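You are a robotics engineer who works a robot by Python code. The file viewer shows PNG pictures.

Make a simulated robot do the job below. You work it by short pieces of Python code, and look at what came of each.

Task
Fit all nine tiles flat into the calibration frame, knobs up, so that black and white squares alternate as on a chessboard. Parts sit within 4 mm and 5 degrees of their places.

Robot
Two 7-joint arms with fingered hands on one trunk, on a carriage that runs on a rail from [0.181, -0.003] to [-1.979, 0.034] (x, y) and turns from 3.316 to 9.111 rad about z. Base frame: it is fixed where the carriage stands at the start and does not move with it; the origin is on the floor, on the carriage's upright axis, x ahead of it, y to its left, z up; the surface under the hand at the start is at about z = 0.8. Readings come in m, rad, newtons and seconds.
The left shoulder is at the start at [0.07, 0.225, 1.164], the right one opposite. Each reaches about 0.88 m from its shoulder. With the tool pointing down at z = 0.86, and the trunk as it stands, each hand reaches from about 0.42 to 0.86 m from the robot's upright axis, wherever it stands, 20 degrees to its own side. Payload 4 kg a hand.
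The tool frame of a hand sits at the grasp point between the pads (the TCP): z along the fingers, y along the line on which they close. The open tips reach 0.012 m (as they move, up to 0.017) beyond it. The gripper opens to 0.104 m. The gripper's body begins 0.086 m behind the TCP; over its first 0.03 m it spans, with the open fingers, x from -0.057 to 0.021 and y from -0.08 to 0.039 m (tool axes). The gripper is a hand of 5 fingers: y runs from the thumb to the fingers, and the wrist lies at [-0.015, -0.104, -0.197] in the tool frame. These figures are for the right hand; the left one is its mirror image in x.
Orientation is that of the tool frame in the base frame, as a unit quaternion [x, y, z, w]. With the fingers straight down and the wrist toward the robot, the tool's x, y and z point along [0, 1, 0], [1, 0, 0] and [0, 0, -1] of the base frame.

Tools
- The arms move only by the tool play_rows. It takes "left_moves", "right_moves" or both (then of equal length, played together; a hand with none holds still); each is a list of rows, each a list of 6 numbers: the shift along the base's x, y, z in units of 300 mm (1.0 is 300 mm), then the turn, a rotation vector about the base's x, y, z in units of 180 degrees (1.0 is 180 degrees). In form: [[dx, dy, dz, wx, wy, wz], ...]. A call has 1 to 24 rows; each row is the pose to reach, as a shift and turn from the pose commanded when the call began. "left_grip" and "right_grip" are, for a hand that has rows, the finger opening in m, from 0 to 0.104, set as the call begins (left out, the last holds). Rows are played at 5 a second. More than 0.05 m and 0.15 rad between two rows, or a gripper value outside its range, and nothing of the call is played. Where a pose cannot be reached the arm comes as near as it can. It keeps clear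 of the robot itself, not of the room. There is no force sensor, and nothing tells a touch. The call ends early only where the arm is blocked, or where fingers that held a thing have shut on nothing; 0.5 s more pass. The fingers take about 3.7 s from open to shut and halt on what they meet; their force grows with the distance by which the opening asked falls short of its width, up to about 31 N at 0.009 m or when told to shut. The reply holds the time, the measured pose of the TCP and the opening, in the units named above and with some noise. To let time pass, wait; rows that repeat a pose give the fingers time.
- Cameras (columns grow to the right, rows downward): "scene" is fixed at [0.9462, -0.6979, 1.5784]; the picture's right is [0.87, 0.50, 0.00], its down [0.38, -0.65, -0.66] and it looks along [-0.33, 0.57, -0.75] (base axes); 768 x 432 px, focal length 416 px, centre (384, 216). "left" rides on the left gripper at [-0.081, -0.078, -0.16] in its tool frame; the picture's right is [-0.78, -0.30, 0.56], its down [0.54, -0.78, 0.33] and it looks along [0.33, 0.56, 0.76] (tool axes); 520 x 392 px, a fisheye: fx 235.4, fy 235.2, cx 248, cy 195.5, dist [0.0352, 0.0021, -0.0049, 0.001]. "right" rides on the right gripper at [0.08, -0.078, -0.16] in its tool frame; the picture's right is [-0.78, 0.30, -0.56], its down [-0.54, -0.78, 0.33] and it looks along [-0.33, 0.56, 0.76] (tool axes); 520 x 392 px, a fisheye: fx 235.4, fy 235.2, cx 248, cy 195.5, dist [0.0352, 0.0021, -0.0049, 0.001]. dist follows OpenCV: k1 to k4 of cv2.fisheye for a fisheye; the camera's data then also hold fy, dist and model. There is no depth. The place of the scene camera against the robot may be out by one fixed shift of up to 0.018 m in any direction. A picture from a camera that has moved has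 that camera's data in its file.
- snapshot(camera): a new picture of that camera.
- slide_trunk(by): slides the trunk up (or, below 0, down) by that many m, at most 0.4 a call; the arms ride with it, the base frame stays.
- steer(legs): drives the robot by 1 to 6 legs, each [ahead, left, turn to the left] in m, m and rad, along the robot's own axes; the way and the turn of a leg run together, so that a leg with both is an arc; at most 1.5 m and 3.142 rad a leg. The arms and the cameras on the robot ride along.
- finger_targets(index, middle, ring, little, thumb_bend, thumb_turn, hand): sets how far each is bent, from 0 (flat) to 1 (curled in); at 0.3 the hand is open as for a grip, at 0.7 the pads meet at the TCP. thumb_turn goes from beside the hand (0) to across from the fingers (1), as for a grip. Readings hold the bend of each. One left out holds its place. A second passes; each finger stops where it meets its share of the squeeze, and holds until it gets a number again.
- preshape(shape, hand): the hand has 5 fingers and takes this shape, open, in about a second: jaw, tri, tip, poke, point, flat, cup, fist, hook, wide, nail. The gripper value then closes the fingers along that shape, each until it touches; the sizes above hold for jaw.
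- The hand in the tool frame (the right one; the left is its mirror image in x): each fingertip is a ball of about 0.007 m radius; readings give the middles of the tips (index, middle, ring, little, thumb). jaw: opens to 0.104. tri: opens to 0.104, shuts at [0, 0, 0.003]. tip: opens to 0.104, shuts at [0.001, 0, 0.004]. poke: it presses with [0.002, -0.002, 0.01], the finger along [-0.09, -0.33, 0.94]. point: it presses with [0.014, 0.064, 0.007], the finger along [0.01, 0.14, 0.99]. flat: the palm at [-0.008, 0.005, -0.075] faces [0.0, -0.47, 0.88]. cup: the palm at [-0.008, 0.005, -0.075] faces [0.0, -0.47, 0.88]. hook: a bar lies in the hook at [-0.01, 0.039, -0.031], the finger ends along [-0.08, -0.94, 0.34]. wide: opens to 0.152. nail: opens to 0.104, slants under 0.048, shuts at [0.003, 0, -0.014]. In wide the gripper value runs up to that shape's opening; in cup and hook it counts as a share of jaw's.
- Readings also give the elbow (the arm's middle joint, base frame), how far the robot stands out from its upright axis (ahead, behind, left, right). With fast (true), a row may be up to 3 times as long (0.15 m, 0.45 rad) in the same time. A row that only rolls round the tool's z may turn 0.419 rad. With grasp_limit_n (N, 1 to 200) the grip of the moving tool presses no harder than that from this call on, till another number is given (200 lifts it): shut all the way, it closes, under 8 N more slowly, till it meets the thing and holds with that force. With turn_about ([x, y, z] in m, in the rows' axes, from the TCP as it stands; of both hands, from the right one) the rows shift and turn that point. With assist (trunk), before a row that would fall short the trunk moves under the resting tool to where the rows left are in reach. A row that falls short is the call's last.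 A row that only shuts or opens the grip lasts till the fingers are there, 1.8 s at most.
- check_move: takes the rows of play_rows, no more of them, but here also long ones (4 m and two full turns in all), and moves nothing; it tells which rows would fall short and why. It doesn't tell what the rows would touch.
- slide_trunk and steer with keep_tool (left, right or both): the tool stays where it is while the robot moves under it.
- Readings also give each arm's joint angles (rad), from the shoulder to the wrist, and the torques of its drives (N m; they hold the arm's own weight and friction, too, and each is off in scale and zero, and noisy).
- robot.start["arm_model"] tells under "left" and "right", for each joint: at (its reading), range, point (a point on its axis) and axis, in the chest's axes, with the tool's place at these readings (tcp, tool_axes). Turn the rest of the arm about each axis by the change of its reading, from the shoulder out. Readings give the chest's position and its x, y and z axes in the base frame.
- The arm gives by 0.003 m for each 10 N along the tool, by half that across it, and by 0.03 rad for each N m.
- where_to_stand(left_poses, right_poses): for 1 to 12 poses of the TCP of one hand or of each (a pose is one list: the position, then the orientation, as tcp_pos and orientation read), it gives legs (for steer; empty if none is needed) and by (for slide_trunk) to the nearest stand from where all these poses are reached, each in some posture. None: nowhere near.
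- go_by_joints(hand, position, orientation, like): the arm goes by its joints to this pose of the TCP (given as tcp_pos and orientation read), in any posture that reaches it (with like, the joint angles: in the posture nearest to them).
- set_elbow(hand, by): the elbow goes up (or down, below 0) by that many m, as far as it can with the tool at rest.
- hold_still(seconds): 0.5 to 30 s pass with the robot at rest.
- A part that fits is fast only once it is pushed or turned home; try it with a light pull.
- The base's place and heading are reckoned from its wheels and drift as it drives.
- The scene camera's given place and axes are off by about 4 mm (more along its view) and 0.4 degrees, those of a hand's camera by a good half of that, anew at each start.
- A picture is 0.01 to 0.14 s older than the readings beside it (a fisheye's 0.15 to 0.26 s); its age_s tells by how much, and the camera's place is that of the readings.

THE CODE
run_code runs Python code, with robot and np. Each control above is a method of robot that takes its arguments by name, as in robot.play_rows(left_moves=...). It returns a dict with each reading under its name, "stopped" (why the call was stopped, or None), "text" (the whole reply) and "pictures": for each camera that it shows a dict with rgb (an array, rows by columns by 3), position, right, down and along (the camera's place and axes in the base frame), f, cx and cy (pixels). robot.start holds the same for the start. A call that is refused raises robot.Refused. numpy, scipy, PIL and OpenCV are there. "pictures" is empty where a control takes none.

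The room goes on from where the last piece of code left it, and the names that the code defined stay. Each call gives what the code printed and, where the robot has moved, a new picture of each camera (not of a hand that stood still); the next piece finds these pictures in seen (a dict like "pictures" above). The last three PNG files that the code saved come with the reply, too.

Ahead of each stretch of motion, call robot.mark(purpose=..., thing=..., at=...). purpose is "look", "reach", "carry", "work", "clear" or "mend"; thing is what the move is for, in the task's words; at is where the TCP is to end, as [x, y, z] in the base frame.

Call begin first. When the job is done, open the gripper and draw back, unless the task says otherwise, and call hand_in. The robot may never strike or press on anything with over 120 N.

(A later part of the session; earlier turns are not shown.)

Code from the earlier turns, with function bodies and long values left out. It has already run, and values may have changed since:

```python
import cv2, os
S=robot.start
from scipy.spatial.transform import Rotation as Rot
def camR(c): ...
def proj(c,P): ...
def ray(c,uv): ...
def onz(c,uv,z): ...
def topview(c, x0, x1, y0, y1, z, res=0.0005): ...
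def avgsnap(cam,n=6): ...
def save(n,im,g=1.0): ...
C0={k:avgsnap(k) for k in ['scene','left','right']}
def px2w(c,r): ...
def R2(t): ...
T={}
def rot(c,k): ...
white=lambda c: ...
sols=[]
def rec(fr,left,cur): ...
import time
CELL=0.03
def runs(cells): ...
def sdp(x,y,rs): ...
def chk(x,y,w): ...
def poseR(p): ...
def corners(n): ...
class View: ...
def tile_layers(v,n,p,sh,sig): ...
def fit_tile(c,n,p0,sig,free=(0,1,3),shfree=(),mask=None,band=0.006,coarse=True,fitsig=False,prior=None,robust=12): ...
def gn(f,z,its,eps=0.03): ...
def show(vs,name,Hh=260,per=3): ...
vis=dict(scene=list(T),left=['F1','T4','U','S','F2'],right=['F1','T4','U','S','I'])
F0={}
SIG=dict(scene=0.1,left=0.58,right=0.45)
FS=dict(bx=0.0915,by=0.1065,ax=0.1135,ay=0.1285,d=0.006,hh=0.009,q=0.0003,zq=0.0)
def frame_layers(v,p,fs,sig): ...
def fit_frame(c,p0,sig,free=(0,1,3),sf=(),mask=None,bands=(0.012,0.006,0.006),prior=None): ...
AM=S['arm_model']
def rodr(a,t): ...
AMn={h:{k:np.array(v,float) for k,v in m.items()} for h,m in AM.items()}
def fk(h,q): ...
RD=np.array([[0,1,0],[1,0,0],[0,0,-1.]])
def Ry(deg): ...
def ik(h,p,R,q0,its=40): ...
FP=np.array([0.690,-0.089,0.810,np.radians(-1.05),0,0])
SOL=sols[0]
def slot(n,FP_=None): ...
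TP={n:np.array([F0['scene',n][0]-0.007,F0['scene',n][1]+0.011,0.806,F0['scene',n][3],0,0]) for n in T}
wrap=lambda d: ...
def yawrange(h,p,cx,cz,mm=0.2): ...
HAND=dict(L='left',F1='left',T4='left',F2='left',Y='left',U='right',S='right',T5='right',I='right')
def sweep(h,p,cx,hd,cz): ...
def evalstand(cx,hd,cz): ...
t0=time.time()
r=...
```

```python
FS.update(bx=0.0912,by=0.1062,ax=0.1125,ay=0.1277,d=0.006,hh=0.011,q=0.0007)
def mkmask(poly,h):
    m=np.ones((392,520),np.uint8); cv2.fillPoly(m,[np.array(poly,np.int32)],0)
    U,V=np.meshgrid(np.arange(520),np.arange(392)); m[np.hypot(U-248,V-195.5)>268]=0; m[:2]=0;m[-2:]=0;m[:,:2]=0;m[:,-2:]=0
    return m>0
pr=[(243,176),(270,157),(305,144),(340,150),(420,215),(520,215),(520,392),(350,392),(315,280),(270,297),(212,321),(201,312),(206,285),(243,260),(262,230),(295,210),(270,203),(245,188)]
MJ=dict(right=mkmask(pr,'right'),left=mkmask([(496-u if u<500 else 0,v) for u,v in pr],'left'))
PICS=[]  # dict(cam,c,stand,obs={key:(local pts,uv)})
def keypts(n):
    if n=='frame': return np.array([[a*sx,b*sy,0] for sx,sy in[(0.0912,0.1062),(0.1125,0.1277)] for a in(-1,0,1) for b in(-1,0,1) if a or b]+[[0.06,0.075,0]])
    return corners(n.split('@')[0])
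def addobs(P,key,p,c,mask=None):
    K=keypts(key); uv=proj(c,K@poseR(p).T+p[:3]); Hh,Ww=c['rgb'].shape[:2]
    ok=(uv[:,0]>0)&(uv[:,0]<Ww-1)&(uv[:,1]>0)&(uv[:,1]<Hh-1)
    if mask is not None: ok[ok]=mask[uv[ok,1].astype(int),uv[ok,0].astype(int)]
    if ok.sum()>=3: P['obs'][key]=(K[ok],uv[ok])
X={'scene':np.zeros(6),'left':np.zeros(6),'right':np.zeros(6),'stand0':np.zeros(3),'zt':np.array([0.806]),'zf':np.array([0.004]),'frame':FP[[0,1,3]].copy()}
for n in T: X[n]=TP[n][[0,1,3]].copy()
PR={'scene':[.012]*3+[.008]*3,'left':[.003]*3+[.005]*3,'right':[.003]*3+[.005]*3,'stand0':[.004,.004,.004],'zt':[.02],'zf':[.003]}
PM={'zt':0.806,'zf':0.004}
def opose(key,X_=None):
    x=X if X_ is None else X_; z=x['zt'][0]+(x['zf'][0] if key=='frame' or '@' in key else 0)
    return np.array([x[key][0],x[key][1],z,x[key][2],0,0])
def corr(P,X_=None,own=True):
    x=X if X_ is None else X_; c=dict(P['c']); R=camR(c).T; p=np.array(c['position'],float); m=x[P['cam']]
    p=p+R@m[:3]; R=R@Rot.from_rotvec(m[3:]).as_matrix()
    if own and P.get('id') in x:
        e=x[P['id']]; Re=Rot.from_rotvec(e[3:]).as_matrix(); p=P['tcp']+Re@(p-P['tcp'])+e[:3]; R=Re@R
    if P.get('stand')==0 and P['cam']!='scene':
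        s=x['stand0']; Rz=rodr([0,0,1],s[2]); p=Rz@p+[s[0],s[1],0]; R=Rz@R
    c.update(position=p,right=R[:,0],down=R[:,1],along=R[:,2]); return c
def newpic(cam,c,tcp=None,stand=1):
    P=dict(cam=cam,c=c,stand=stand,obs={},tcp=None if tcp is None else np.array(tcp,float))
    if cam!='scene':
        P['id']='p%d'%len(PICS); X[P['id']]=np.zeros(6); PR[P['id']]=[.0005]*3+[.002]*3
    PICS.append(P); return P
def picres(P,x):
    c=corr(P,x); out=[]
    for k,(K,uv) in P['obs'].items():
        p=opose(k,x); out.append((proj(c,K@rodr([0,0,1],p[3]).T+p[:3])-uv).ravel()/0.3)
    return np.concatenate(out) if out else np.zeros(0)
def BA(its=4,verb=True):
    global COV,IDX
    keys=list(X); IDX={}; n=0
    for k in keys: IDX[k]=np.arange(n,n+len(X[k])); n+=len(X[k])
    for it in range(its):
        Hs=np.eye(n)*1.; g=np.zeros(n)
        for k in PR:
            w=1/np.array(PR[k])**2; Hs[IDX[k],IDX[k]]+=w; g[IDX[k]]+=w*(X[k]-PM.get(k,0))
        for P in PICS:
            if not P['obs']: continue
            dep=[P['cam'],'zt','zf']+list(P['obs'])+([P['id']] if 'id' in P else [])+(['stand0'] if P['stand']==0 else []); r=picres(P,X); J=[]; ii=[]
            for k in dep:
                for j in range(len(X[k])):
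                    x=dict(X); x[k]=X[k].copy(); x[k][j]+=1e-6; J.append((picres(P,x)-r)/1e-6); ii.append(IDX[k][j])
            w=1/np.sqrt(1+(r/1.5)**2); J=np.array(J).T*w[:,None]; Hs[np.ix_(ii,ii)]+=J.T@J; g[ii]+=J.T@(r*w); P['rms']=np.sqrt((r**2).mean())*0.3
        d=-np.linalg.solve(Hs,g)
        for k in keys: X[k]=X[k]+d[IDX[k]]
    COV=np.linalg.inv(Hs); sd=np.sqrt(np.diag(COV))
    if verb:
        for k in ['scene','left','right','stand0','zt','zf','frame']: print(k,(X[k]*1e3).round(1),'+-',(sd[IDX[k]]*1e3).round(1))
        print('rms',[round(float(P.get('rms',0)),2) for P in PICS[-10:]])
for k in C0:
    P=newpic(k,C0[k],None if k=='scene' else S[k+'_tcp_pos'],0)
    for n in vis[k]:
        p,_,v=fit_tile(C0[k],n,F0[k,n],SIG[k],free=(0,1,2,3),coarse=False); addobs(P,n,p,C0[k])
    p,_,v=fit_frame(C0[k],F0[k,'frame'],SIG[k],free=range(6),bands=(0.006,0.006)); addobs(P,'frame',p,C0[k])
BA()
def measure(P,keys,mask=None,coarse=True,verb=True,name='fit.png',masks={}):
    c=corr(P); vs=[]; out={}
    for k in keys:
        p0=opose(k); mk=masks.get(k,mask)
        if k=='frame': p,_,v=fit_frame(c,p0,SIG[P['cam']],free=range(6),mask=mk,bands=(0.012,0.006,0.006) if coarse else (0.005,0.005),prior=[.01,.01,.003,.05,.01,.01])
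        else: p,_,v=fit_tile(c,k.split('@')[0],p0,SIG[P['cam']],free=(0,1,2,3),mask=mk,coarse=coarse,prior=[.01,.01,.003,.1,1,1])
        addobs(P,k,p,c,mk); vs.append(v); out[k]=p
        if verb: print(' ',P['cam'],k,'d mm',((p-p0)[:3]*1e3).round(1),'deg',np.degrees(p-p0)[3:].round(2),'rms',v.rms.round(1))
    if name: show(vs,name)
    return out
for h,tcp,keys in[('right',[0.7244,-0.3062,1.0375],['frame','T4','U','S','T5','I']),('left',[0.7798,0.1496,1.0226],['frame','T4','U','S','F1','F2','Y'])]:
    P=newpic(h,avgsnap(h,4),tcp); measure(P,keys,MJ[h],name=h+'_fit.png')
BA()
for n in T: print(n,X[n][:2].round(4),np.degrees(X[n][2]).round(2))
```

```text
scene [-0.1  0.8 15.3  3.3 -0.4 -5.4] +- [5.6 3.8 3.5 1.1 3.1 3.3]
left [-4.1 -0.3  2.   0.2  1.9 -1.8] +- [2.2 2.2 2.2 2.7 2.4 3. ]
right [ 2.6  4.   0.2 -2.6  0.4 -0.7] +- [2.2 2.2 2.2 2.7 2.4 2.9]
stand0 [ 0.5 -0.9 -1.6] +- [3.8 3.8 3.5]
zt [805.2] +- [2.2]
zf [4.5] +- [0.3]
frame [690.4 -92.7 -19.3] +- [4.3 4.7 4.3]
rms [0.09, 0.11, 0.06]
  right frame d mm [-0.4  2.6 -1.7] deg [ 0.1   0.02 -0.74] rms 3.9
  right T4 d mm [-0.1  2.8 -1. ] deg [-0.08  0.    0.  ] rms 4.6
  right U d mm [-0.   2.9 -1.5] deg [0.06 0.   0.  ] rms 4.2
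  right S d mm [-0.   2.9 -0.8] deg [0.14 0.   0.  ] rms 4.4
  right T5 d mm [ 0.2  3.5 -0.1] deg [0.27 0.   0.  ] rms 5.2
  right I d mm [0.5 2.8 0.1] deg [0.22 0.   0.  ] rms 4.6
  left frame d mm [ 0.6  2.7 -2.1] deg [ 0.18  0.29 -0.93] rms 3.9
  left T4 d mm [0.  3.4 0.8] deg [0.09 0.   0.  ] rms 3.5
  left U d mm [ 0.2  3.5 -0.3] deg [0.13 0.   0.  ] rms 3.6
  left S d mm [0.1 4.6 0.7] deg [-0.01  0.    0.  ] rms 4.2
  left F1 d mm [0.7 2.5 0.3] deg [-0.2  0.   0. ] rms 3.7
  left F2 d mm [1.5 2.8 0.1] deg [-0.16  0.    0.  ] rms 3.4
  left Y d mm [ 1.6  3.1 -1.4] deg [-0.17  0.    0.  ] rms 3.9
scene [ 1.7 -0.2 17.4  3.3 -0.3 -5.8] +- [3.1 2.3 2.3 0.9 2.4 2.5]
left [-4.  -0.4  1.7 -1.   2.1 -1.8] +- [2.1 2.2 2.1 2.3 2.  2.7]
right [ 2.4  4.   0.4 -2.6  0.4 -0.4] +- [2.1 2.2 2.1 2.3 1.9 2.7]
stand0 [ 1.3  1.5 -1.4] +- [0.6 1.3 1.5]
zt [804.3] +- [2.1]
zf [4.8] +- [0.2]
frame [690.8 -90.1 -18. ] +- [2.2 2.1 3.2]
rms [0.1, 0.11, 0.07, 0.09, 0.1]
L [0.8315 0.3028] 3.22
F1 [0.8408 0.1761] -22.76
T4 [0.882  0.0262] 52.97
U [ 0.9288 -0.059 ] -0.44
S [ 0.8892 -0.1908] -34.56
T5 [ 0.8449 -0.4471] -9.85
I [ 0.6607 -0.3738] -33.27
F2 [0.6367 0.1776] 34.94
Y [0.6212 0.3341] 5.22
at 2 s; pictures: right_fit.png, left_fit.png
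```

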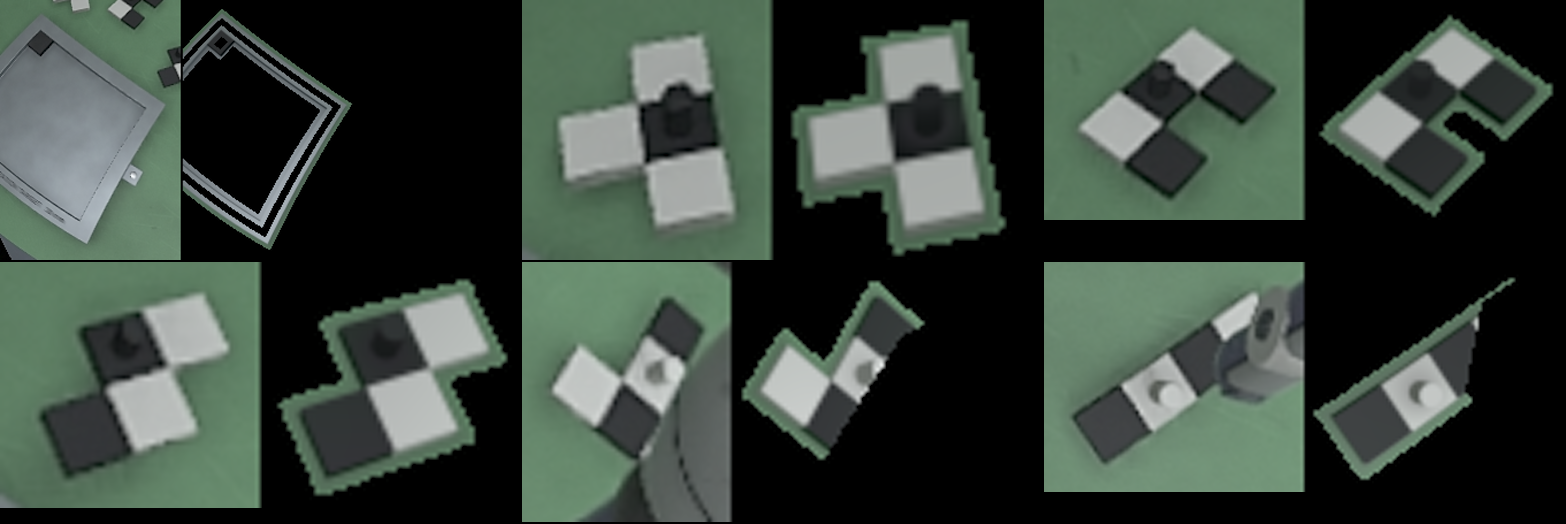

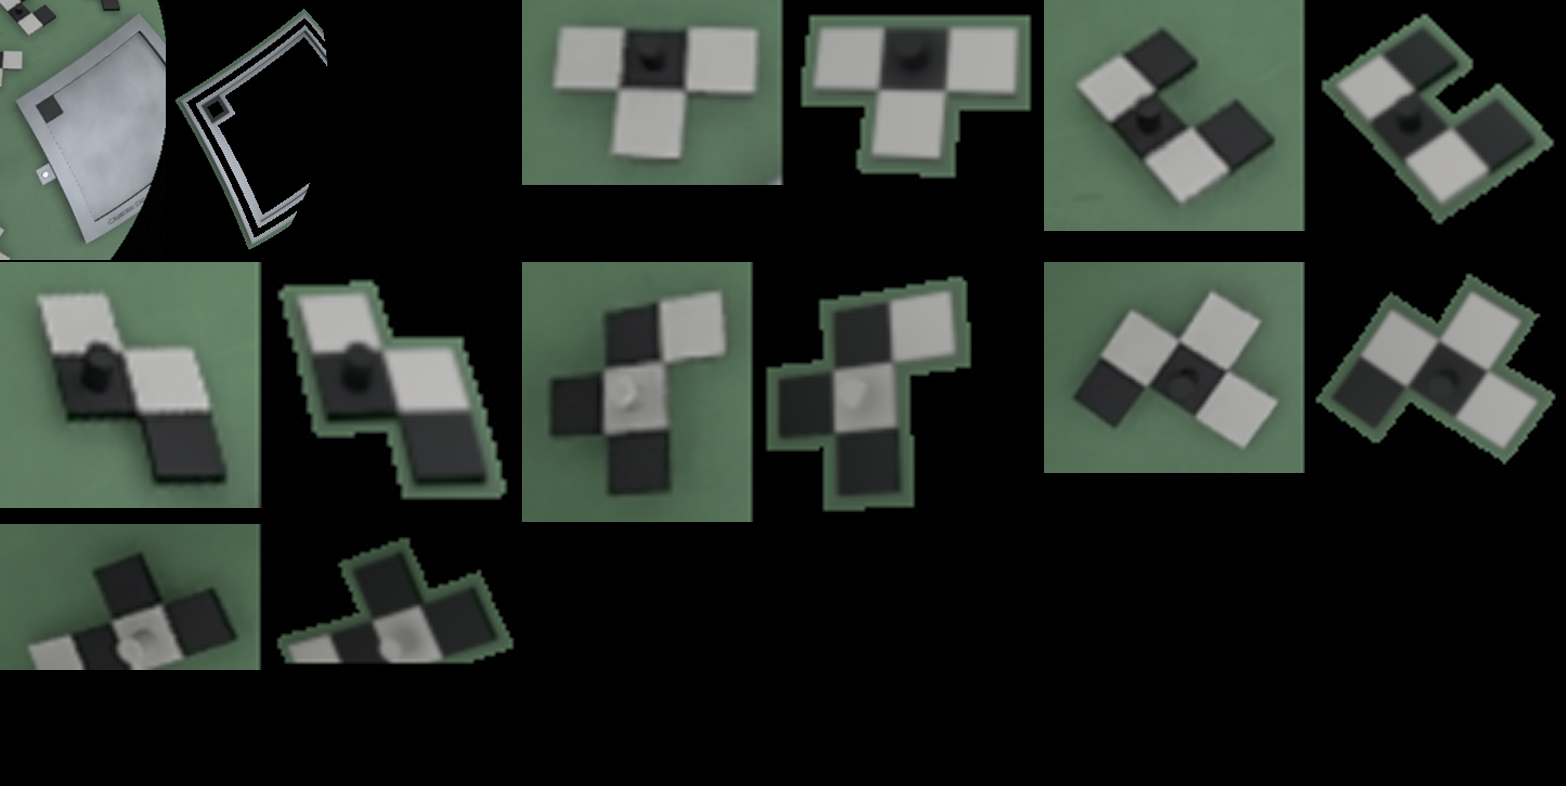

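```python
CMD=dict(right=[np.array([0.7245,-0.3063,1.0374]),RD.copy()],left=[np.array([0.780,0.1496,1.0236]),RD.copy()])
LAST={}; LOG=[]
def yawof(R): M=R@RD.T; return np.degrees(np.arctan2(M[1,0]-M[0,1],M[0,0]+M[1,1]))
def rows_of(h,poses):
    p0,R0=CMD[h]; return [[*map(float,(np.array(p)-p0)/0.3),*map(float,Rot.from_matrix(R@R0.T).as_rotvec()/np.pi)] for p,R in poses]
def play(h,poses,grip=None,check=False,**kw):
    global LAST
    a={h+'_moves':rows_of(h,poses)}
    if check: r=robot.check_move(**a); print(r['text']); return r
    if grip is not None: a[h+'_grip']=grip
    r=robot.play_rows(**a,**kw); LAST=r; CMD[h]=[np.array(poses[-1][0],float),poses[-1][1].copy()]
    Rm=Rot.from_quat(r[h+'_orientation']).as_matrix(); e=np.array(r[h+'_tcp_pos'])-CMD[h][0]; er=Rot.from_matrix(Rm@CMD[h][1].T).as_rotvec()
    LOG.append((h,CMD[h][0].copy(),CMD[h][1].copy(),e,er))
    print(h,'t',r['time_s'],'stopped',r['stopped'],'tcp',r[h+'_tcp_pos'],'yaw',yawof(Rm).round(1),'err mm',(e*1e3).round(1),'mrad',(er*1e3).round(0),'w',r[h+'_width'])
    if r['stopped']: print(r['text'])
    return r
def path(h,p1,R1,lift=0.0,drop=0.0,n=None,vmax=0.04,wmax=0.135,start=None):
    # one flowing curve: leaves upward by lift, arrives from above by drop
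    p0,R0=start or CMD[h]; p1=np.array(p1,float); c1=p0+[0,0,lift] if lift else p0+(p1-p0)/3; c2=p1+[0,0,drop] if drop else p0+(p1-p0)*2/3
    u=np.linspace(0,1,400)[:,None]; B=(1-u)**3*p0+3*u*(1-u)**2*c1+3*u*u*(1-u)*c2+u**3*p1; u=u[:,0]
    rv=Rot.from_matrix(R1@R0.T).as_rotvec(); a=3*u*u-2*u**3 if (lift or drop) else u
    cost=np.r_[0,np.cumsum(np.maximum(np.linalg.norm(np.diff(B,axis=0),axis=1)/vmax,np.diff(a)*np.linalg.norm(rv)/wmax)+1e-9)]
    n=n or max(2,int(np.ceil(cost[-1]+2))); w=np.minimum(1,np.minimum(np.arange(1,n+1),np.arange(n,0,-1))/3); s=np.cumsum(w)/w.sum()*cost[-1]
    return [(np.array([np.interp(x,cost,B[:,i]) for i in range(3)]),Rot.from_rotvec(rv*np.interp(x,cost,a)).as_matrix()@R0) for x in s]
tgt=[*X['T5'][:2],0.862]
ps=path('right',tgt,Ry(-40),drop=0.07); print(len(ps)); play('right',ps,check=True)
robot.mark(purpose="reach",thing="knob of the big T tile",at=[float(tgt[0]),float(tgt[1]),0.82])
r=robot.preshape(shape='tri',hand='right'); print(r['right_fingertips'],r['right_bend'],r['right_tcp_pos'])
r=play('right',ps,grip=0.03); print(r['text'])
```

```text
9
every row is in reach
right fingertips at the last pose, as now bent (base frame): [[0.893, -0.48, 0.859], [0.883, -0.494, 0.858], [0.872, -0.507, 0.862], [0.861, -0.517, 0.881], [0.8, -0.41, 0.86]]
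[[0.007, 0.0586, 0.0031], [-0.0088, 0.0593, 0.0047], [-0.0246, -0.0081, -0.0495], [-0.0361, -0.0092, -0.0556], [0.0002, -0.0589, 0.0018]] [0.31, 0.3, 0.92, 0.92, 0.3, 0.97] [0.7251, -0.3062, 1.0373]
right t 5.0 stopped None tcp [0.8445, -0.4486, 0.8582] yaw -39.9 err mm [-0.4 -1.5 -3.8] mrad [ 2. -4.  1.] w 0.029
time_s: 5.0
left_tcp_pos: [0.7794, 0.1495, 1.0248]
left_orientation: [0.707, 0.707, 0.0, -0.001]
left_width: 0.1037
left_shape: jaw
left_bend: [0.3, 0.3, 0.3, 0.3, 0.3, 0.97]
left_fingertips: [[-0.0056, 0.0579, 0.0028], [0.0108, 0.059, 0.0036], [0.0277, 0.0599, 0.0005], [0.0424, 0.0572, -0.019], [0.0007, -0.0589, 0.0021]]
left_joint angles: [1.145, 0.565, -0.82, 1.829, 0.749, -1.744, 0.841]
left_joint torques: [16.56, 2.24, 6.6, 2.6, -0.61, 0.53, -0.07]
left_elbow: [0.5209, 0.3932, 1.0569]
right_tcp_pos: [0.8445, -0.4486, 0.8582]
right_orientation: [0.906, 0.423, 0.002, 0.0]
right_width: 0.029
right_shape: tri
right_bend: [0.58, 0.58, 0.95, 0.96, 0.59, 1.0]
right_fingertips: [[0.0094, 0.0218, 0.0044], [-0.0096, 0.0218, 0.0041], [-0.0249, -0.0071, -0.055], [-0.0363, -0.0083, -0.0621], [0.0005, -0.0236, 0.0026]]
right_joint angles: [0.883, 0.822, -0.761, 1.335, -2.616, 1.344, -2.124]
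right_joint torques: [11.51, 7.27, 5.81, 4.21, -0.51, -0.43, 0.05]
right_elbow: [0.4462, -0.4649, 1.0238]
right joints allow a turn about the tool's z of: [1.396, -0.698]
trunk travel left (down, up): [-0.659, 0.281]
robot x, y, heading: [0.1784, -0.0035, 0.005]
stands out: [0.715, 2.38, 0.473, 0.542]
chest position: [0.178, -0.0033, 1.1657]
chest axes: [[1.0, 0.0, 0.0], [0.0, 1.0, 0.0001], [0.0, -0.0001, 1.0]]
at 5 s; pictures: scene, right
```

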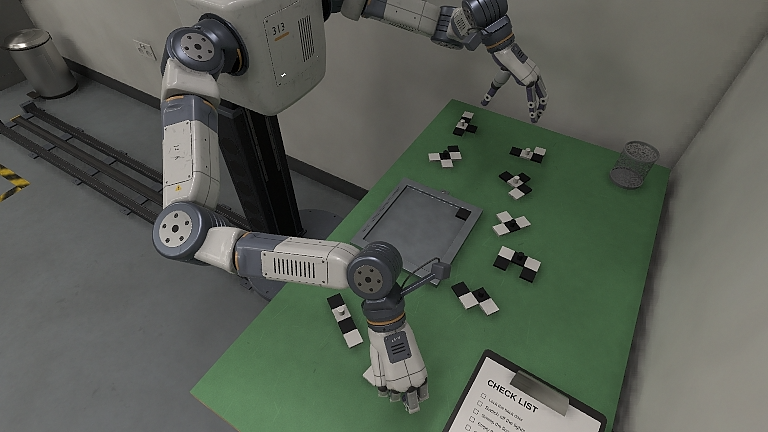

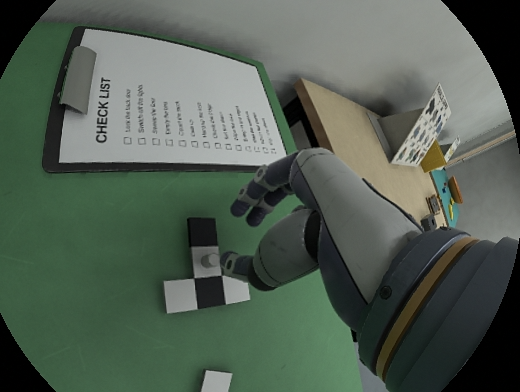

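```python
def tcp_from_cam(h,c):
    Rm,pm=MOUNT[h]; R=camR(c).T@Rm.T; return np.array(c['position'])-R@pm,R
MOUNT={}
for h in('left','right'):
    R=Rot.from_quat(S[h+'_orientation']).as_matrix(); c=S['pictures'][h]; MOUNT[h]=(R.T@camR(c).T,R.T@(c['position']-np.array(S[h+'_tcp_pos']))); print(h,MOUNT[h][1].round(4),MOUNT[h][0].T.round(4))
print(LAST['pictures'].keys())
for c in (LAST['pictures'].get('right'),seen['right']):
    if c is not None:
        p,R=tcp_from_cam('right',c); print(p.round(4),(Rot.from_matrix(R@CMD['right'][1].T).as_rotvec()*1e3).round(1))
def shot(h,n=4):
    c=avgsnap(h,n); p,R=tcp_from_cam(h,c); P=newpic(h,c,p); P['R']=R; P['cmd']=(CMD[h][0].copy(),CMD[h][1].copy())
    print(h,'tcp',p.round(4),'err mm',((p-CMD[h][0])*1e3).round(1),'mrad',(Rot.from_matrix(R@CMD[h][1].T).as_rotvec()*1e3).round(1)); return P
P=shot('right')
def zoom(P,box,k=6,tips=None,name='z.png',g=0.55,mask=None):
    u0,v0,u1,v1=box; im=cv2.resize(np.asarray(P['c']['rgb'],np.float32)[v0:v1,u0:u1],None,fx=k,fy=k,interpolation=cv2.INTER_CUBIC); im=np.ascontiguousarray((255*(np.clip(im,0,255)/255)**g).astype(np.uint8))
    c=corr(P)
    if tips is not None:
        for t in tips:
            w=P['tcp']+P['R']@np.array(t); uv=proj(c,w); rr=0.007/np.linalg.norm(w-c['position'])*c['f']
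            cv2.circle(im,(int((uv[0]-u0+.5)*k),int((uv[1]-v0+.5)*k)),int(rr*k),(255,0,0),1)
    if mask is not None:
        m=cv2.resize(mask[v0:v1,u0:u1].astype(np.uint8),None,fx=k,fy=k,interpolation=cv2.INTER_NEAREST); cv2.drawContours(im,cv2.findContours(m,cv2.RETR_LIST,cv2.CHAIN_APPROX_NONE)[0],-1,(255,255,0),1)
    for u in range(-(-u0//20)*20,u1,20): cv2.putText(im,'|%d'%u,(int((u-u0)*k),12),0,0.4,(255,255,0))
    for v in range(-(-v0//20)*20,v1,20): cv2.putText(im,'-%d'%v,(0,int((v-v0+1)*k)),0,0.4,(255,255,0))
    save(name,im)
zoom(P,(150,160,330,330),tips=[LAST['right_fingertips'][i] for i in(0,1,4)])
```

```text
left [-0.0811 -0.08   -0.1603] [[-0.7775 -0.2957  0.555 ]
 [ 0.5343 -0.776   0.3351]
 [ 0.3316  0.5571  0.7614]]
right [ 0.082  -0.0768 -0.1601] [[-0.7759  0.2939 -0.5582]
 [-0.5339 -0.7773  0.3329]
 [-0.336   0.5563  0.76  ]]
dict_keys([])
[ 0.8437 -0.4467  0.8572] [ 2.5 -3.6  1.5]
right tcp [ 0.8436 -0.4465  0.8574] err mm [-1.3  0.6 -4.6] mrad [ 2.1 -3.8  1.7]
at 5 s; pictures: z.png
```

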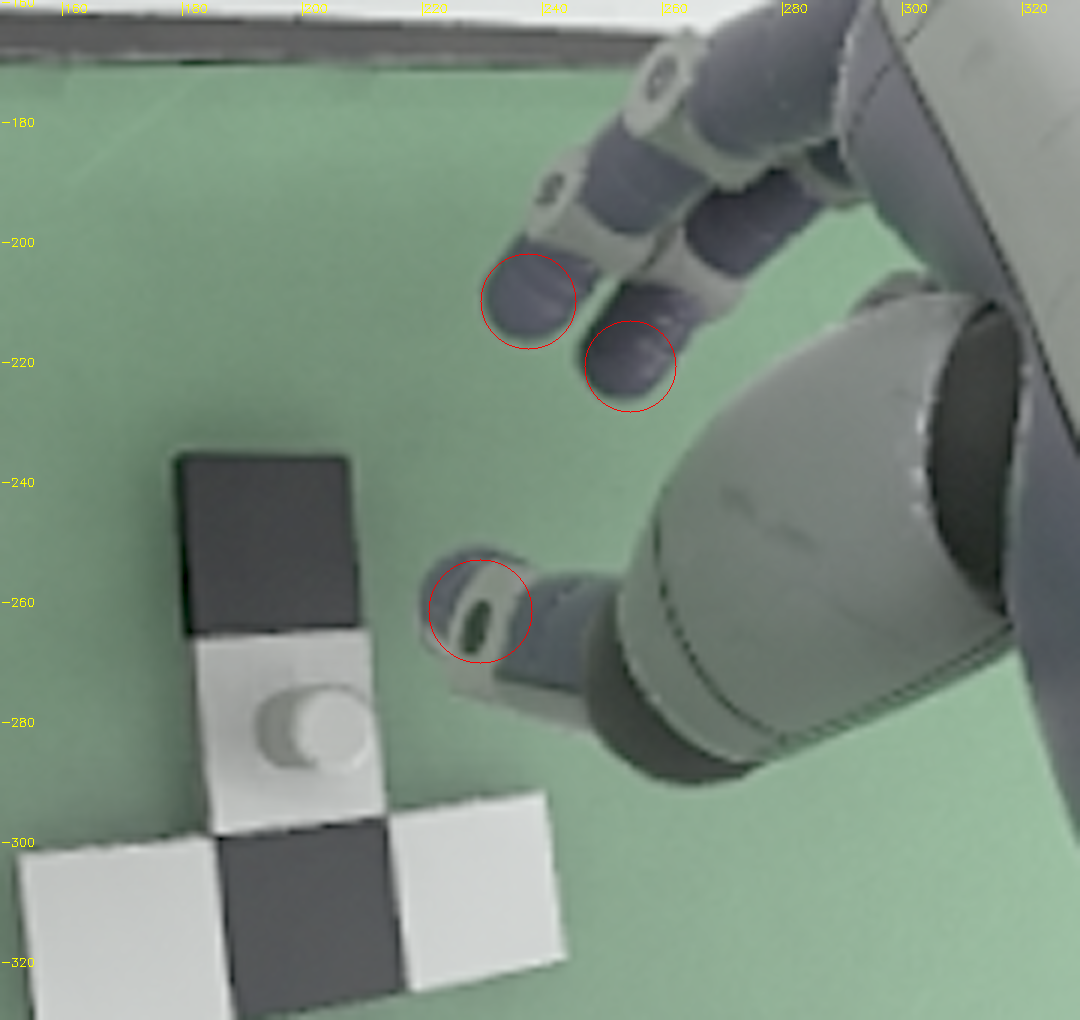

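```python
PAIRS={'left':[],'right':[]}
def addpair(h,c,pos,quat):
    R=Rot.from_quat(quat).as_matrix(); PAIRS[h].append((R.T@camR(c).T,R.T@(np.array(c['position'])-np.array(pos))))
    MOUNT[h]=(Rot.from_matrix([a for a,b in PAIRS[h]]).mean().as_matrix(),np.mean([b for a,b in PAIRS[h]],0))
for h in PAIRS: addpair(h,S['pictures'][h],S[h+'_tcp_pos'],S[h+'_orientation'])
addpair('right',PICS[3]['c'],[0.7244,-0.3062,1.0375],[0.707,0.708,-0.001,-0.001]); addpair('left',PICS[4]['c'],[0.7798,0.1496,1.0226],[0.706,0.708,0,-0.001])
addpair('right',P['c'],LAST['right_tcp_pos'],LAST['right_orientation'])
for h in PAIRS: print(h,[b.round(4) for a,b in PAIRS[h]])
def picres(P,x):
    c=corr(P,x); out=[]
    for k,(K,uv) in P['obs'].items():
        p=opose(k,x); out.append((proj(c,K@rodr([0,0,1],p[3]).T+p[:3])-uv).ravel()/0.3)
    if 'tips' in P:
        p,R=tcp_from_cam(P['cam'],P['c']); out.append((proj(corr(P,x,False),p+P['tips'][0]@R.T)-P['tips'][1]).ravel()/1.0)
    return np.concatenate(out) if out else np.zeros(0)
P['tips']=(np.array([LAST['right_fingertips'][i] for i in(0,1,4)]),np.array([[237.7,208.3],[253.3,218.5],[229,260]]))
pr=[(227,208),(237,184),(258,161),(305,144),(340,150),(420,215),(520,215),(520,392),(350,392),(315,275),(272,294),(255,293),(243,284),(222,277),(216,260),(224,248),(250,249),(258,231),(245,227),(240,219),(231,217)]
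mir=lambda pr:[(496-u if u<500 else 0,v) for u,v in pr]
MO=dict(right=mkmask(pr,'right'),left=mkmask(mir(pr),'left'))
m=measure(P,['T5'],MO['right'])
p,sh,v=fit_tile(corr(P),'T5',m['T5'],0.45,free=(0,1,2,3),shfree=('g','t','r','H'),mask=MO['right'],coarse=False,fitsig=True); print(p,sh,v.sig)
BA()
def truetcp(P):
    p,R=tcp_from_cam(P['cam'],P['c']); e=X[P['id']]; return p+e[:3],Rot.from_rotvec(e[3:]).as_matrix()@R
print(opose('T5'),truetcp(P)[0],X[P['id']]*1e3)
```

```text
left [array([-0.0811, -0.08  , -0.1603]), array([-0.0804, -0.0784, -0.1618])]
right [array([ 0.082 , -0.0768, -0.1601]), array([ 0.081 , -0.0768, -0.1592]), array([ 0.0829, -0.0788, -0.1593])]
  right T5 d mm [21.8 35.8 -4.3] deg [34.43  0.    0.  ] rms 6.6
[ 0.87545848 -0.41332178  0.84012009 -0.11346998  0.          0.        ] {'g': np.float64(-0.0006453074930304842), 't': np.float64(0.08859215266981216), 'r': np.float64(0.021249030021363566), 'H': np.float64(0.05656143406367598)} 183142.90623565318
scene [ 2.6  1.7 17.   3.3 -1.7 -7.4] +- [1.7 1.8 1.1 0.9 2.1 2.2]
left [-2.4 -0.9  1.8 -2.   1.7 -3.2] +- [1.3 1.2 1.5 2.2 1.9 2.4]
right [ 3.5  5.   1.9 -1.5 -0.1 -1.7] +- [0.6 0.6 1.6 2.1 1.9 2.5]
stand0 [ 1.4  1.1 -1.1] +- [0.6 1.2 1.4]
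zt [803.4] +- [1.5]
zf [4.8] +- [0.2]
frame [691.1 -91.7 -15.9] +- [1.1 0.8 2.8]
rms [0.1, 0.11, 0.07, 0.09, 0.1, 26.68]
[ 0.84598433 -0.4482528   0.80344969 -0.16949504  0.          0.        ] [ 0.84388687 -0.44728745  0.85811773] [-0.16140782 -0.26309879  0.12128281 -0.20372571  0.14566791 -0.00452839]
at 5 s; pictures: fit.png
```

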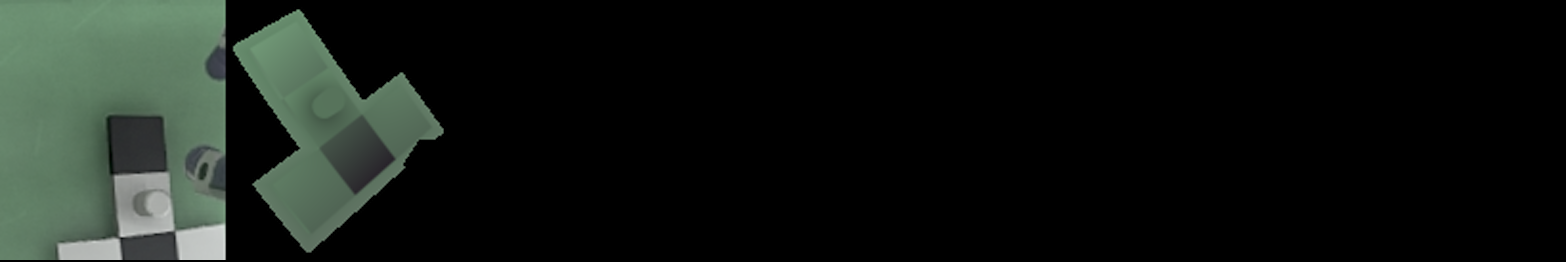

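```python
def gn(f,z,its,eps=0.03):
    r=f(z); lam=1e-4
    for _ in range(its):
        J=np.stack([(f(z+eps*e)-r)/eps for e in np.eye(len(z))],1); Hs=J.T@J; g=J.T@r; ok=False
        for k in range(5):
            dz=-np.linalg.solve(Hs+lam*np.diag(np.diag(Hs))+1e-6*np.eye(len(z)),g); dz*=min(1,1.5/(np.abs(dz).max()+1e-12)); r2=f(z+dz)
            if r2@r2<r@r: ok=True; break
            lam=lam*10+1e-3
        if not ok: break
        while np.abs(dz).max()<0.75:
            r3=f(z+2*dz)
            if r3@r3<r2@r2: dz=2*dz; r2=r3
            else: break
        z=z+dz; r=r2; lam/=10
        if np.abs(dz).max()<0.005: break
    return z,r,J
P['obs'].clear()
m=measure(P,['T5'],MO['right'])
p,sh,v=fit_tile(corr(P),'T5',m['T5'],0.45,free=(0,1,2,3),shfree=('g','t','r','H'),mask=MO['right'],coarse=False,fitsig=True); print(p,sh,v.sig)
show([v],'fit.png',600,1)
BA()
print(opose('T5'),truetcp(P)[0],X[P['id']]*1e3)
```

```text
right T5 d mm [-3.2 20.7  4.5] deg [-0.65  0.    0.  ] rms 7.9
[ 0.84290189 -0.42746427  0.80740586 -0.18574937  0.          0.        ] {'g': np.float64(-0.0002470857585350829), 't': np.float64(0.008222741331017235), 'r': np.float64(0.015201132776763767), 'H': np.float64(-0.00039916717290513354)} 0.7482451710043233
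scene [-0.5 -2.3 18.   3.6  1.3 -4.6] +- [1.7 1.8 1.2 0.9 2.1 2.2]
left [-5.4 -0.   0.2 -0.6  2.8 -0.6] +- [1.3 1.2 1.5 2.2 1.9 2.4]
right [ 3.2  3.7 -1.4 -3.7 -0.3  0.5] +- [0.6 0.7 1.6 2.1 1.9 2.5]
stand0 [ 0.9  2.7 -2.2] +- [0.6 1.2 1.4]
zt [806.1] +- [1.5]
zf [4.8] +- [0.2]
frame [689.4 -89.1 -19.8] +- [1.1 0.8 2.8]
rms [0.11, 0.11, 0.07, 0.09, 0.1, 11.28]
[ 0.84265415 -0.44606669  0.8061291  -0.17355119  0.          0.        ] [ 0.84471856 -0.44759643  0.85808288] [ 0.67028369 -0.57208363  0.08643232 -0.49603858 -0.37380575  0.04047604]
at 5 s; pictures: fit.png
```

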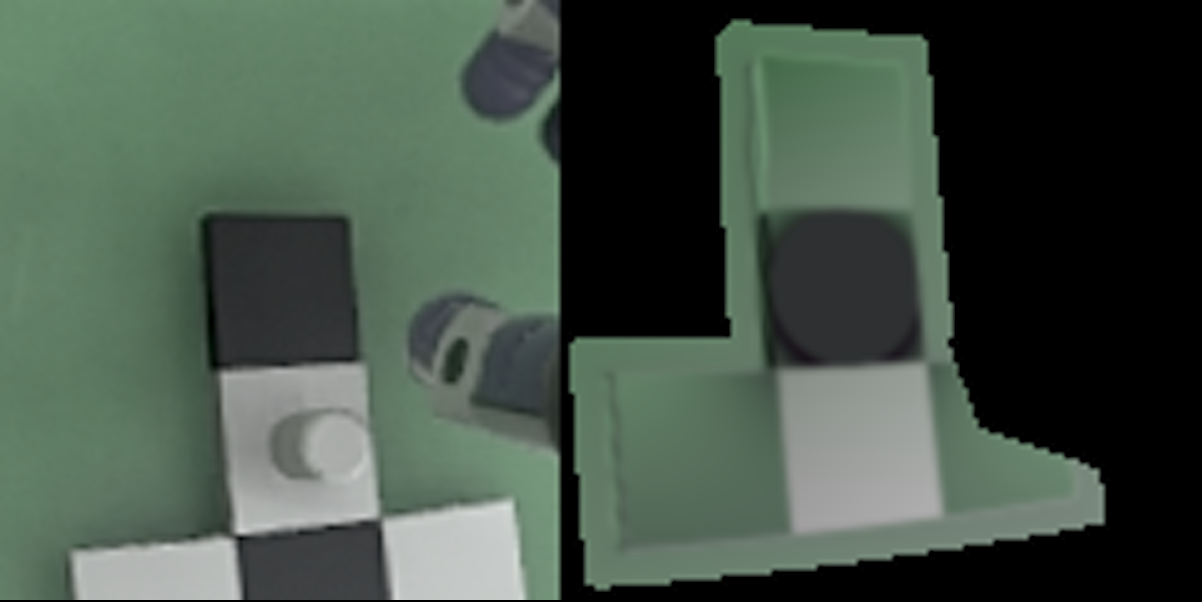

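```python
P['obs'].clear(); BA(verb=False)
print(onz(corr(P),[199,281],0.805), opose('T5'))
sc1=avgsnap('scene',4); Ps=dict(cam='scene',c=sc1)
b=(0.6,1.05,-0.6,-0.25,0.805,0.0007)
save('a.png',np.hstack([topview(corr(PICS[0]),*b),topview(corr(Ps),*b),topview(corr(P),*b)]),0.7)
save('b.png',cv2.resize(sc1['rgb'][270:425,320:510],None,fx=6,fy=6,interpolation=cv2.INTER_CUBIC),0.7)
print([ (p.round(3),round(yawof(R))) for p,R in ps])
```

```text
[ 0.81385997 -0.42169779  0.805     ] [ 0.84487957 -0.44709219  0.80432919 -0.17182961  0.          0.        ]
[(array([ 0.731, -0.314,  1.029]), 0), (array([ 0.744, -0.329,  1.013]), -2), (array([ 0.764, -0.353,  0.991]), -7), (array([ 0.785, -0.377,  0.97 ]), -14), (array([ 0.804, -0.4  ,  0.949]), -22), (array([ 0.822, -0.42 ,  0.927]), -29), (array([ 0.838, -0.439,  0.898]), -36), (array([ 0.844, -0.446,  0.875]), -40), (array([ 0.845, -0.447,  0.862]), -40)]
at 5 s; pictures: a.png, b.png
```

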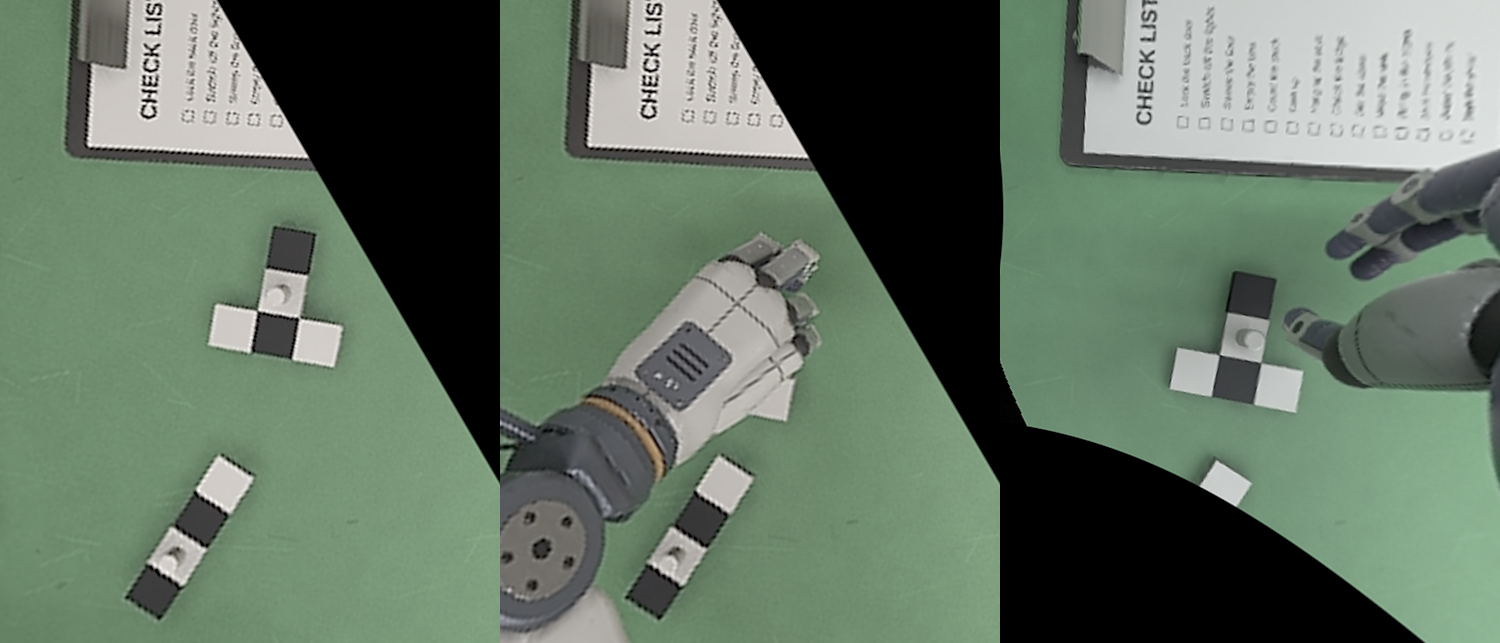

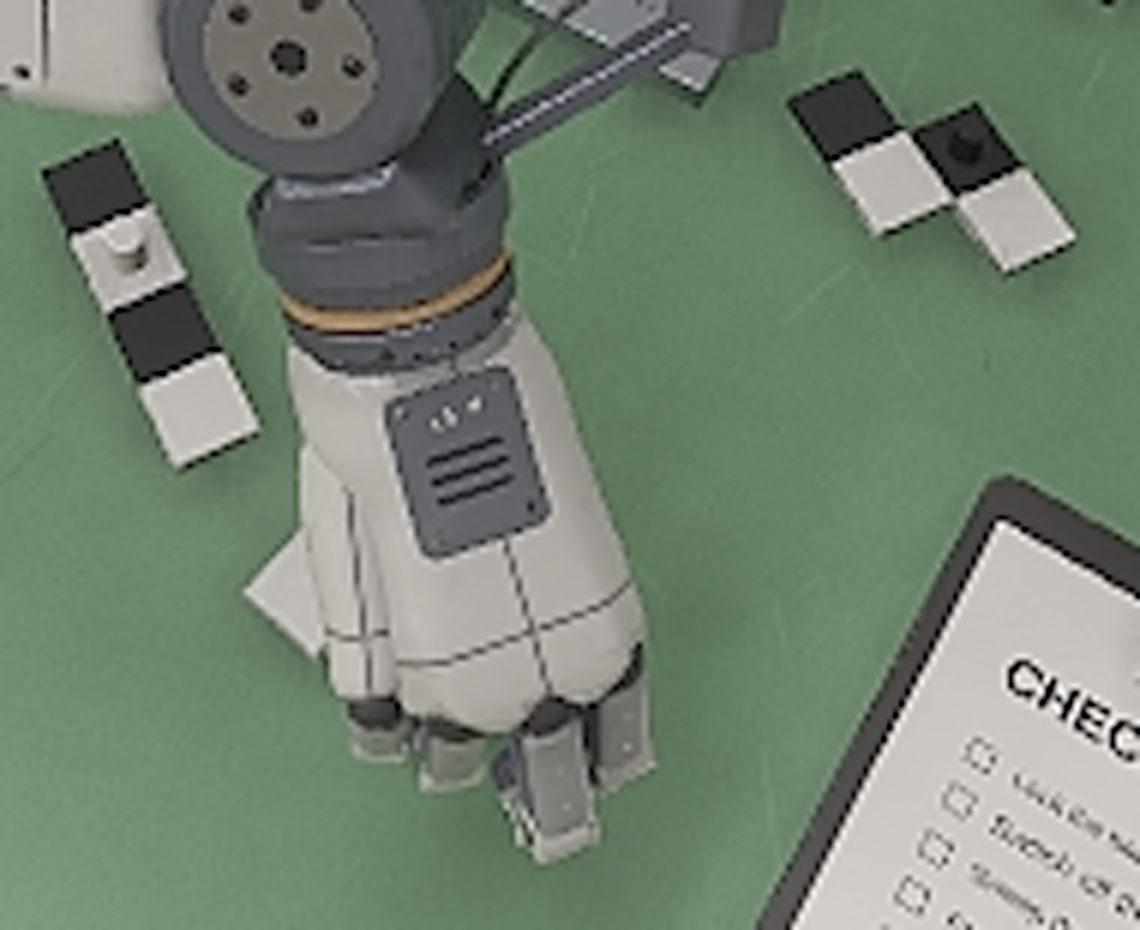

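```python
import re
base=lambda k:re.split('[@#]',k)[0]
def keypts(n):
    if n=='frame': return np.array([[a*sx,b*sy,0] for sx,sy in[(0.0912,0.1062),(0.1125,0.1277)] for a in(-1,0,1) for b in(-1,0,1) if a or b]+[[0.06,0.075,0]])
    return corners(base(n))
def measure(P,keys,mask=None,coarse=True,verb=True,name='fit.png',masks={}):
    c=corr(P); vs=[]; out={}
    for k in keys:
        p0=opose(k); mk=masks.get(k,mask)
        if k=='frame': p,_,v=fit_frame(c,p0,SIG[P['cam']],free=range(6),mask=mk,bands=(0.012,0.006,0.006) if coarse else (0.005,0.005),prior=[.01,.01,.003,.05,.01,.01])
        else: p,_,v=fit_tile(c,base(k),p0,SIG[P['cam']],free=(0,1,2,3),mask=mk,coarse=coarse,prior=[.01,.01,.003,.1,1,1])
        addobs(P,k,p,c,mk); vs.append(v); out[k]=p
        if verb: print(' ',P['cam'],k,'d mm',((p-p0)[:3]*1e3).round(1),'deg',np.degrees(p-p0)[3:].round(2),'rms',v.rms.round(1))
    if name: show(vs,name)
    return out
KEY={n:n for n in T}; KEY['T5']='T5#2'; X['T5#2']=np.array([0.8139,-0.4217,-0.18])
m=measure(P,['T5#2'],MO['right'])
p,sh,v=fit_tile(corr(P),'T5',m['T5#2'],0.45,free=(0,1,2,3),shfree=('g','t','r','H'),mask=MO['right'],coarse=False,fitsig=True); print(p,sh,v.sig)
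show([v],'fit.png',600,1)
BA()
print(opose('T5#2'),truetcp(P)[0],X[P['id']]*1e3)
```

```text
right T5#2 d mm [-0.   1.1  1.3] deg [-0.31  0.    0.  ] rms 4.9
[ 0.81400366 -0.42042042  0.80619305 -0.18542142  0.          0.        ] {'g': np.float64(0.0003390082094393487), 't': np.float64(0.009874802515307887), 'r': np.float64(0.006354270740467129), 'H': np.float64(0.016979005452799206)} 0.4169096569985316
scene [ 0.8  0.1 16.6  3.4 -0.  -5.7] +- [2.  2.1 1.2 0.9 2.3 2.4]
left [-3.5 -1.2  0.8 -0.8  2.2 -1.6] +- [1.5 1.2 1.6 2.3 1.9 2.6]
right [ 3.4  4.8  0.5 -2.2  0.6  0.2] +- [0.6 0.7 1.9 2.2 1.9 2.6]
stand0 [ 1.4  1.5 -1.2] +- [0.6 1.2 1.5]
zt [805.1] +- [1.6]
zf [4.7] +- [0.2]
frame [690.7 -91.2 -18.2] +- [1.2 1.  3.1]
rms [0.1, 0.11, 0.07, 0.09, 0.1, 0.07]
[ 0.81296929 -0.4214958   0.80507803 -0.18574937  0.          0.        ] [ 0.84404828 -0.44702435  0.85760006] [-1.94078559e-06 -1.43970334e-06 -3.96385754e-01  1.37917362e-02
 -2.55283046e-01 -7.54425108e-07]
at 5 s; pictures: fit.png
```

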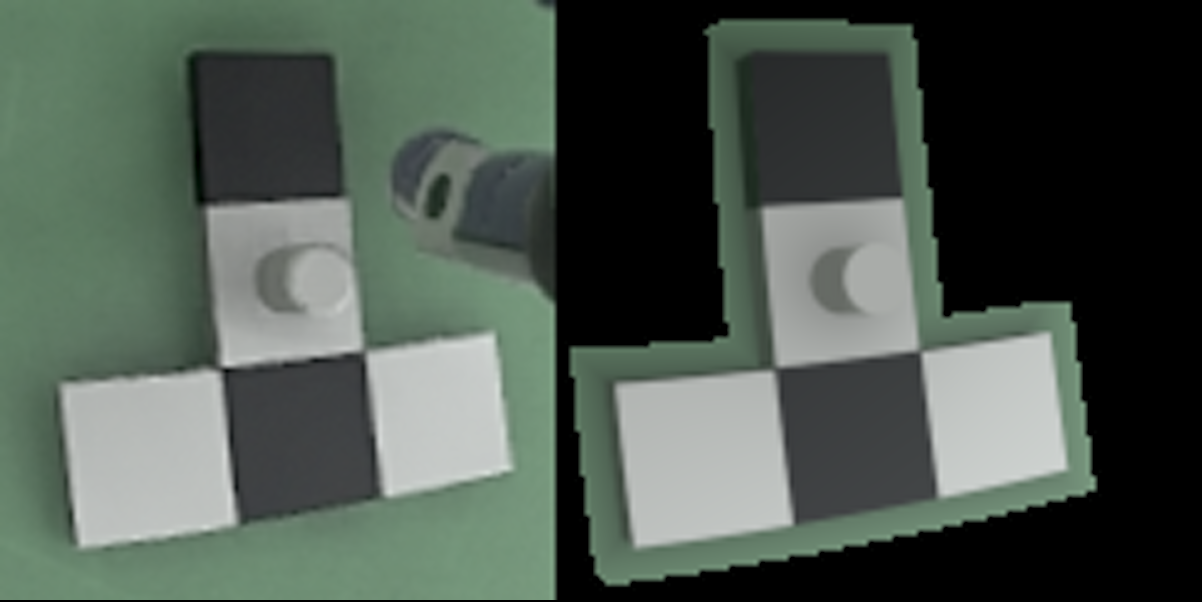

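```python
KNOB=dict(right=np.array([0,0.0017,0.0145]),left=np.array([0,0.0017,0.0145]))  # tile top centre in the tool frame
def shot(h,n=4):
    c=avgsnap(h,n)
    if LAST.get('used')!=h: addpair(h,c,LAST[h+'_tcp_pos'],LAST[h+'_orientation']); LAST['used']=h
    p,R=tcp_from_cam(h,c); P=newpic(h,c,p); P['R']=R; P['cmd']=(CMD[h][0].copy(),CMD[h][1].copy()); P['read']=LAST
    print(h,'cam-tcp',p.round(4),'err mm',((p-CMD[h][0])*1e3).round(1),'mrad',(Rot.from_matrix(R@CMD[h][1].T).as_rotvec()*1e3).round(1)); return P
h='right'; err=truetcp(P)[0]-CMD[h][0]; R=Ry(-40); want=opose('T5#2')[:3]-R@KNOB[h]; print(err,want)
robot.mark(purpose="reach",thing="knob of the big T tile",at=want.tolist())
ps=path(h,want-err,R,drop=0.035,n=7); print([p.round(3) for p,_ in ps])
r=play(h,ps); P=shot(h)
zoom(P,(150,160,330,330),tips=[LAST['right_fingertips'][i] for i in(0,1,4)],mask=MO[h])
```

```text
[-8.31510321e-04  6.97871016e-05 -4.39993639e-03] [ 0.81166701 -0.42040306  0.81957803]
[array([ 0.842, -0.445,  0.86 ]), array([ 0.836, -0.44 ,  0.856]), array([ 0.827, -0.433,  0.853]), array([ 0.819, -0.426,  0.847]), array([ 0.814, -0.421,  0.836]), array([ 0.813, -0.421,  0.828]), array([ 0.812, -0.42 ,  0.824])]
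right t 7.0 stopped None tcp [0.8129, -0.4205, 0.8319] yaw -39.9 err mm [ 0.4 -0.   7.9] mrad [ 3. -7.  1.] w 0.0316
right cam-tcp [ 0.8124 -0.4215  0.8313] err mm [-0.1 -1.   7.4] mrad [ 3.9 -6.3  1.8]
at 7 s; pictures: scene, right, z.png
```

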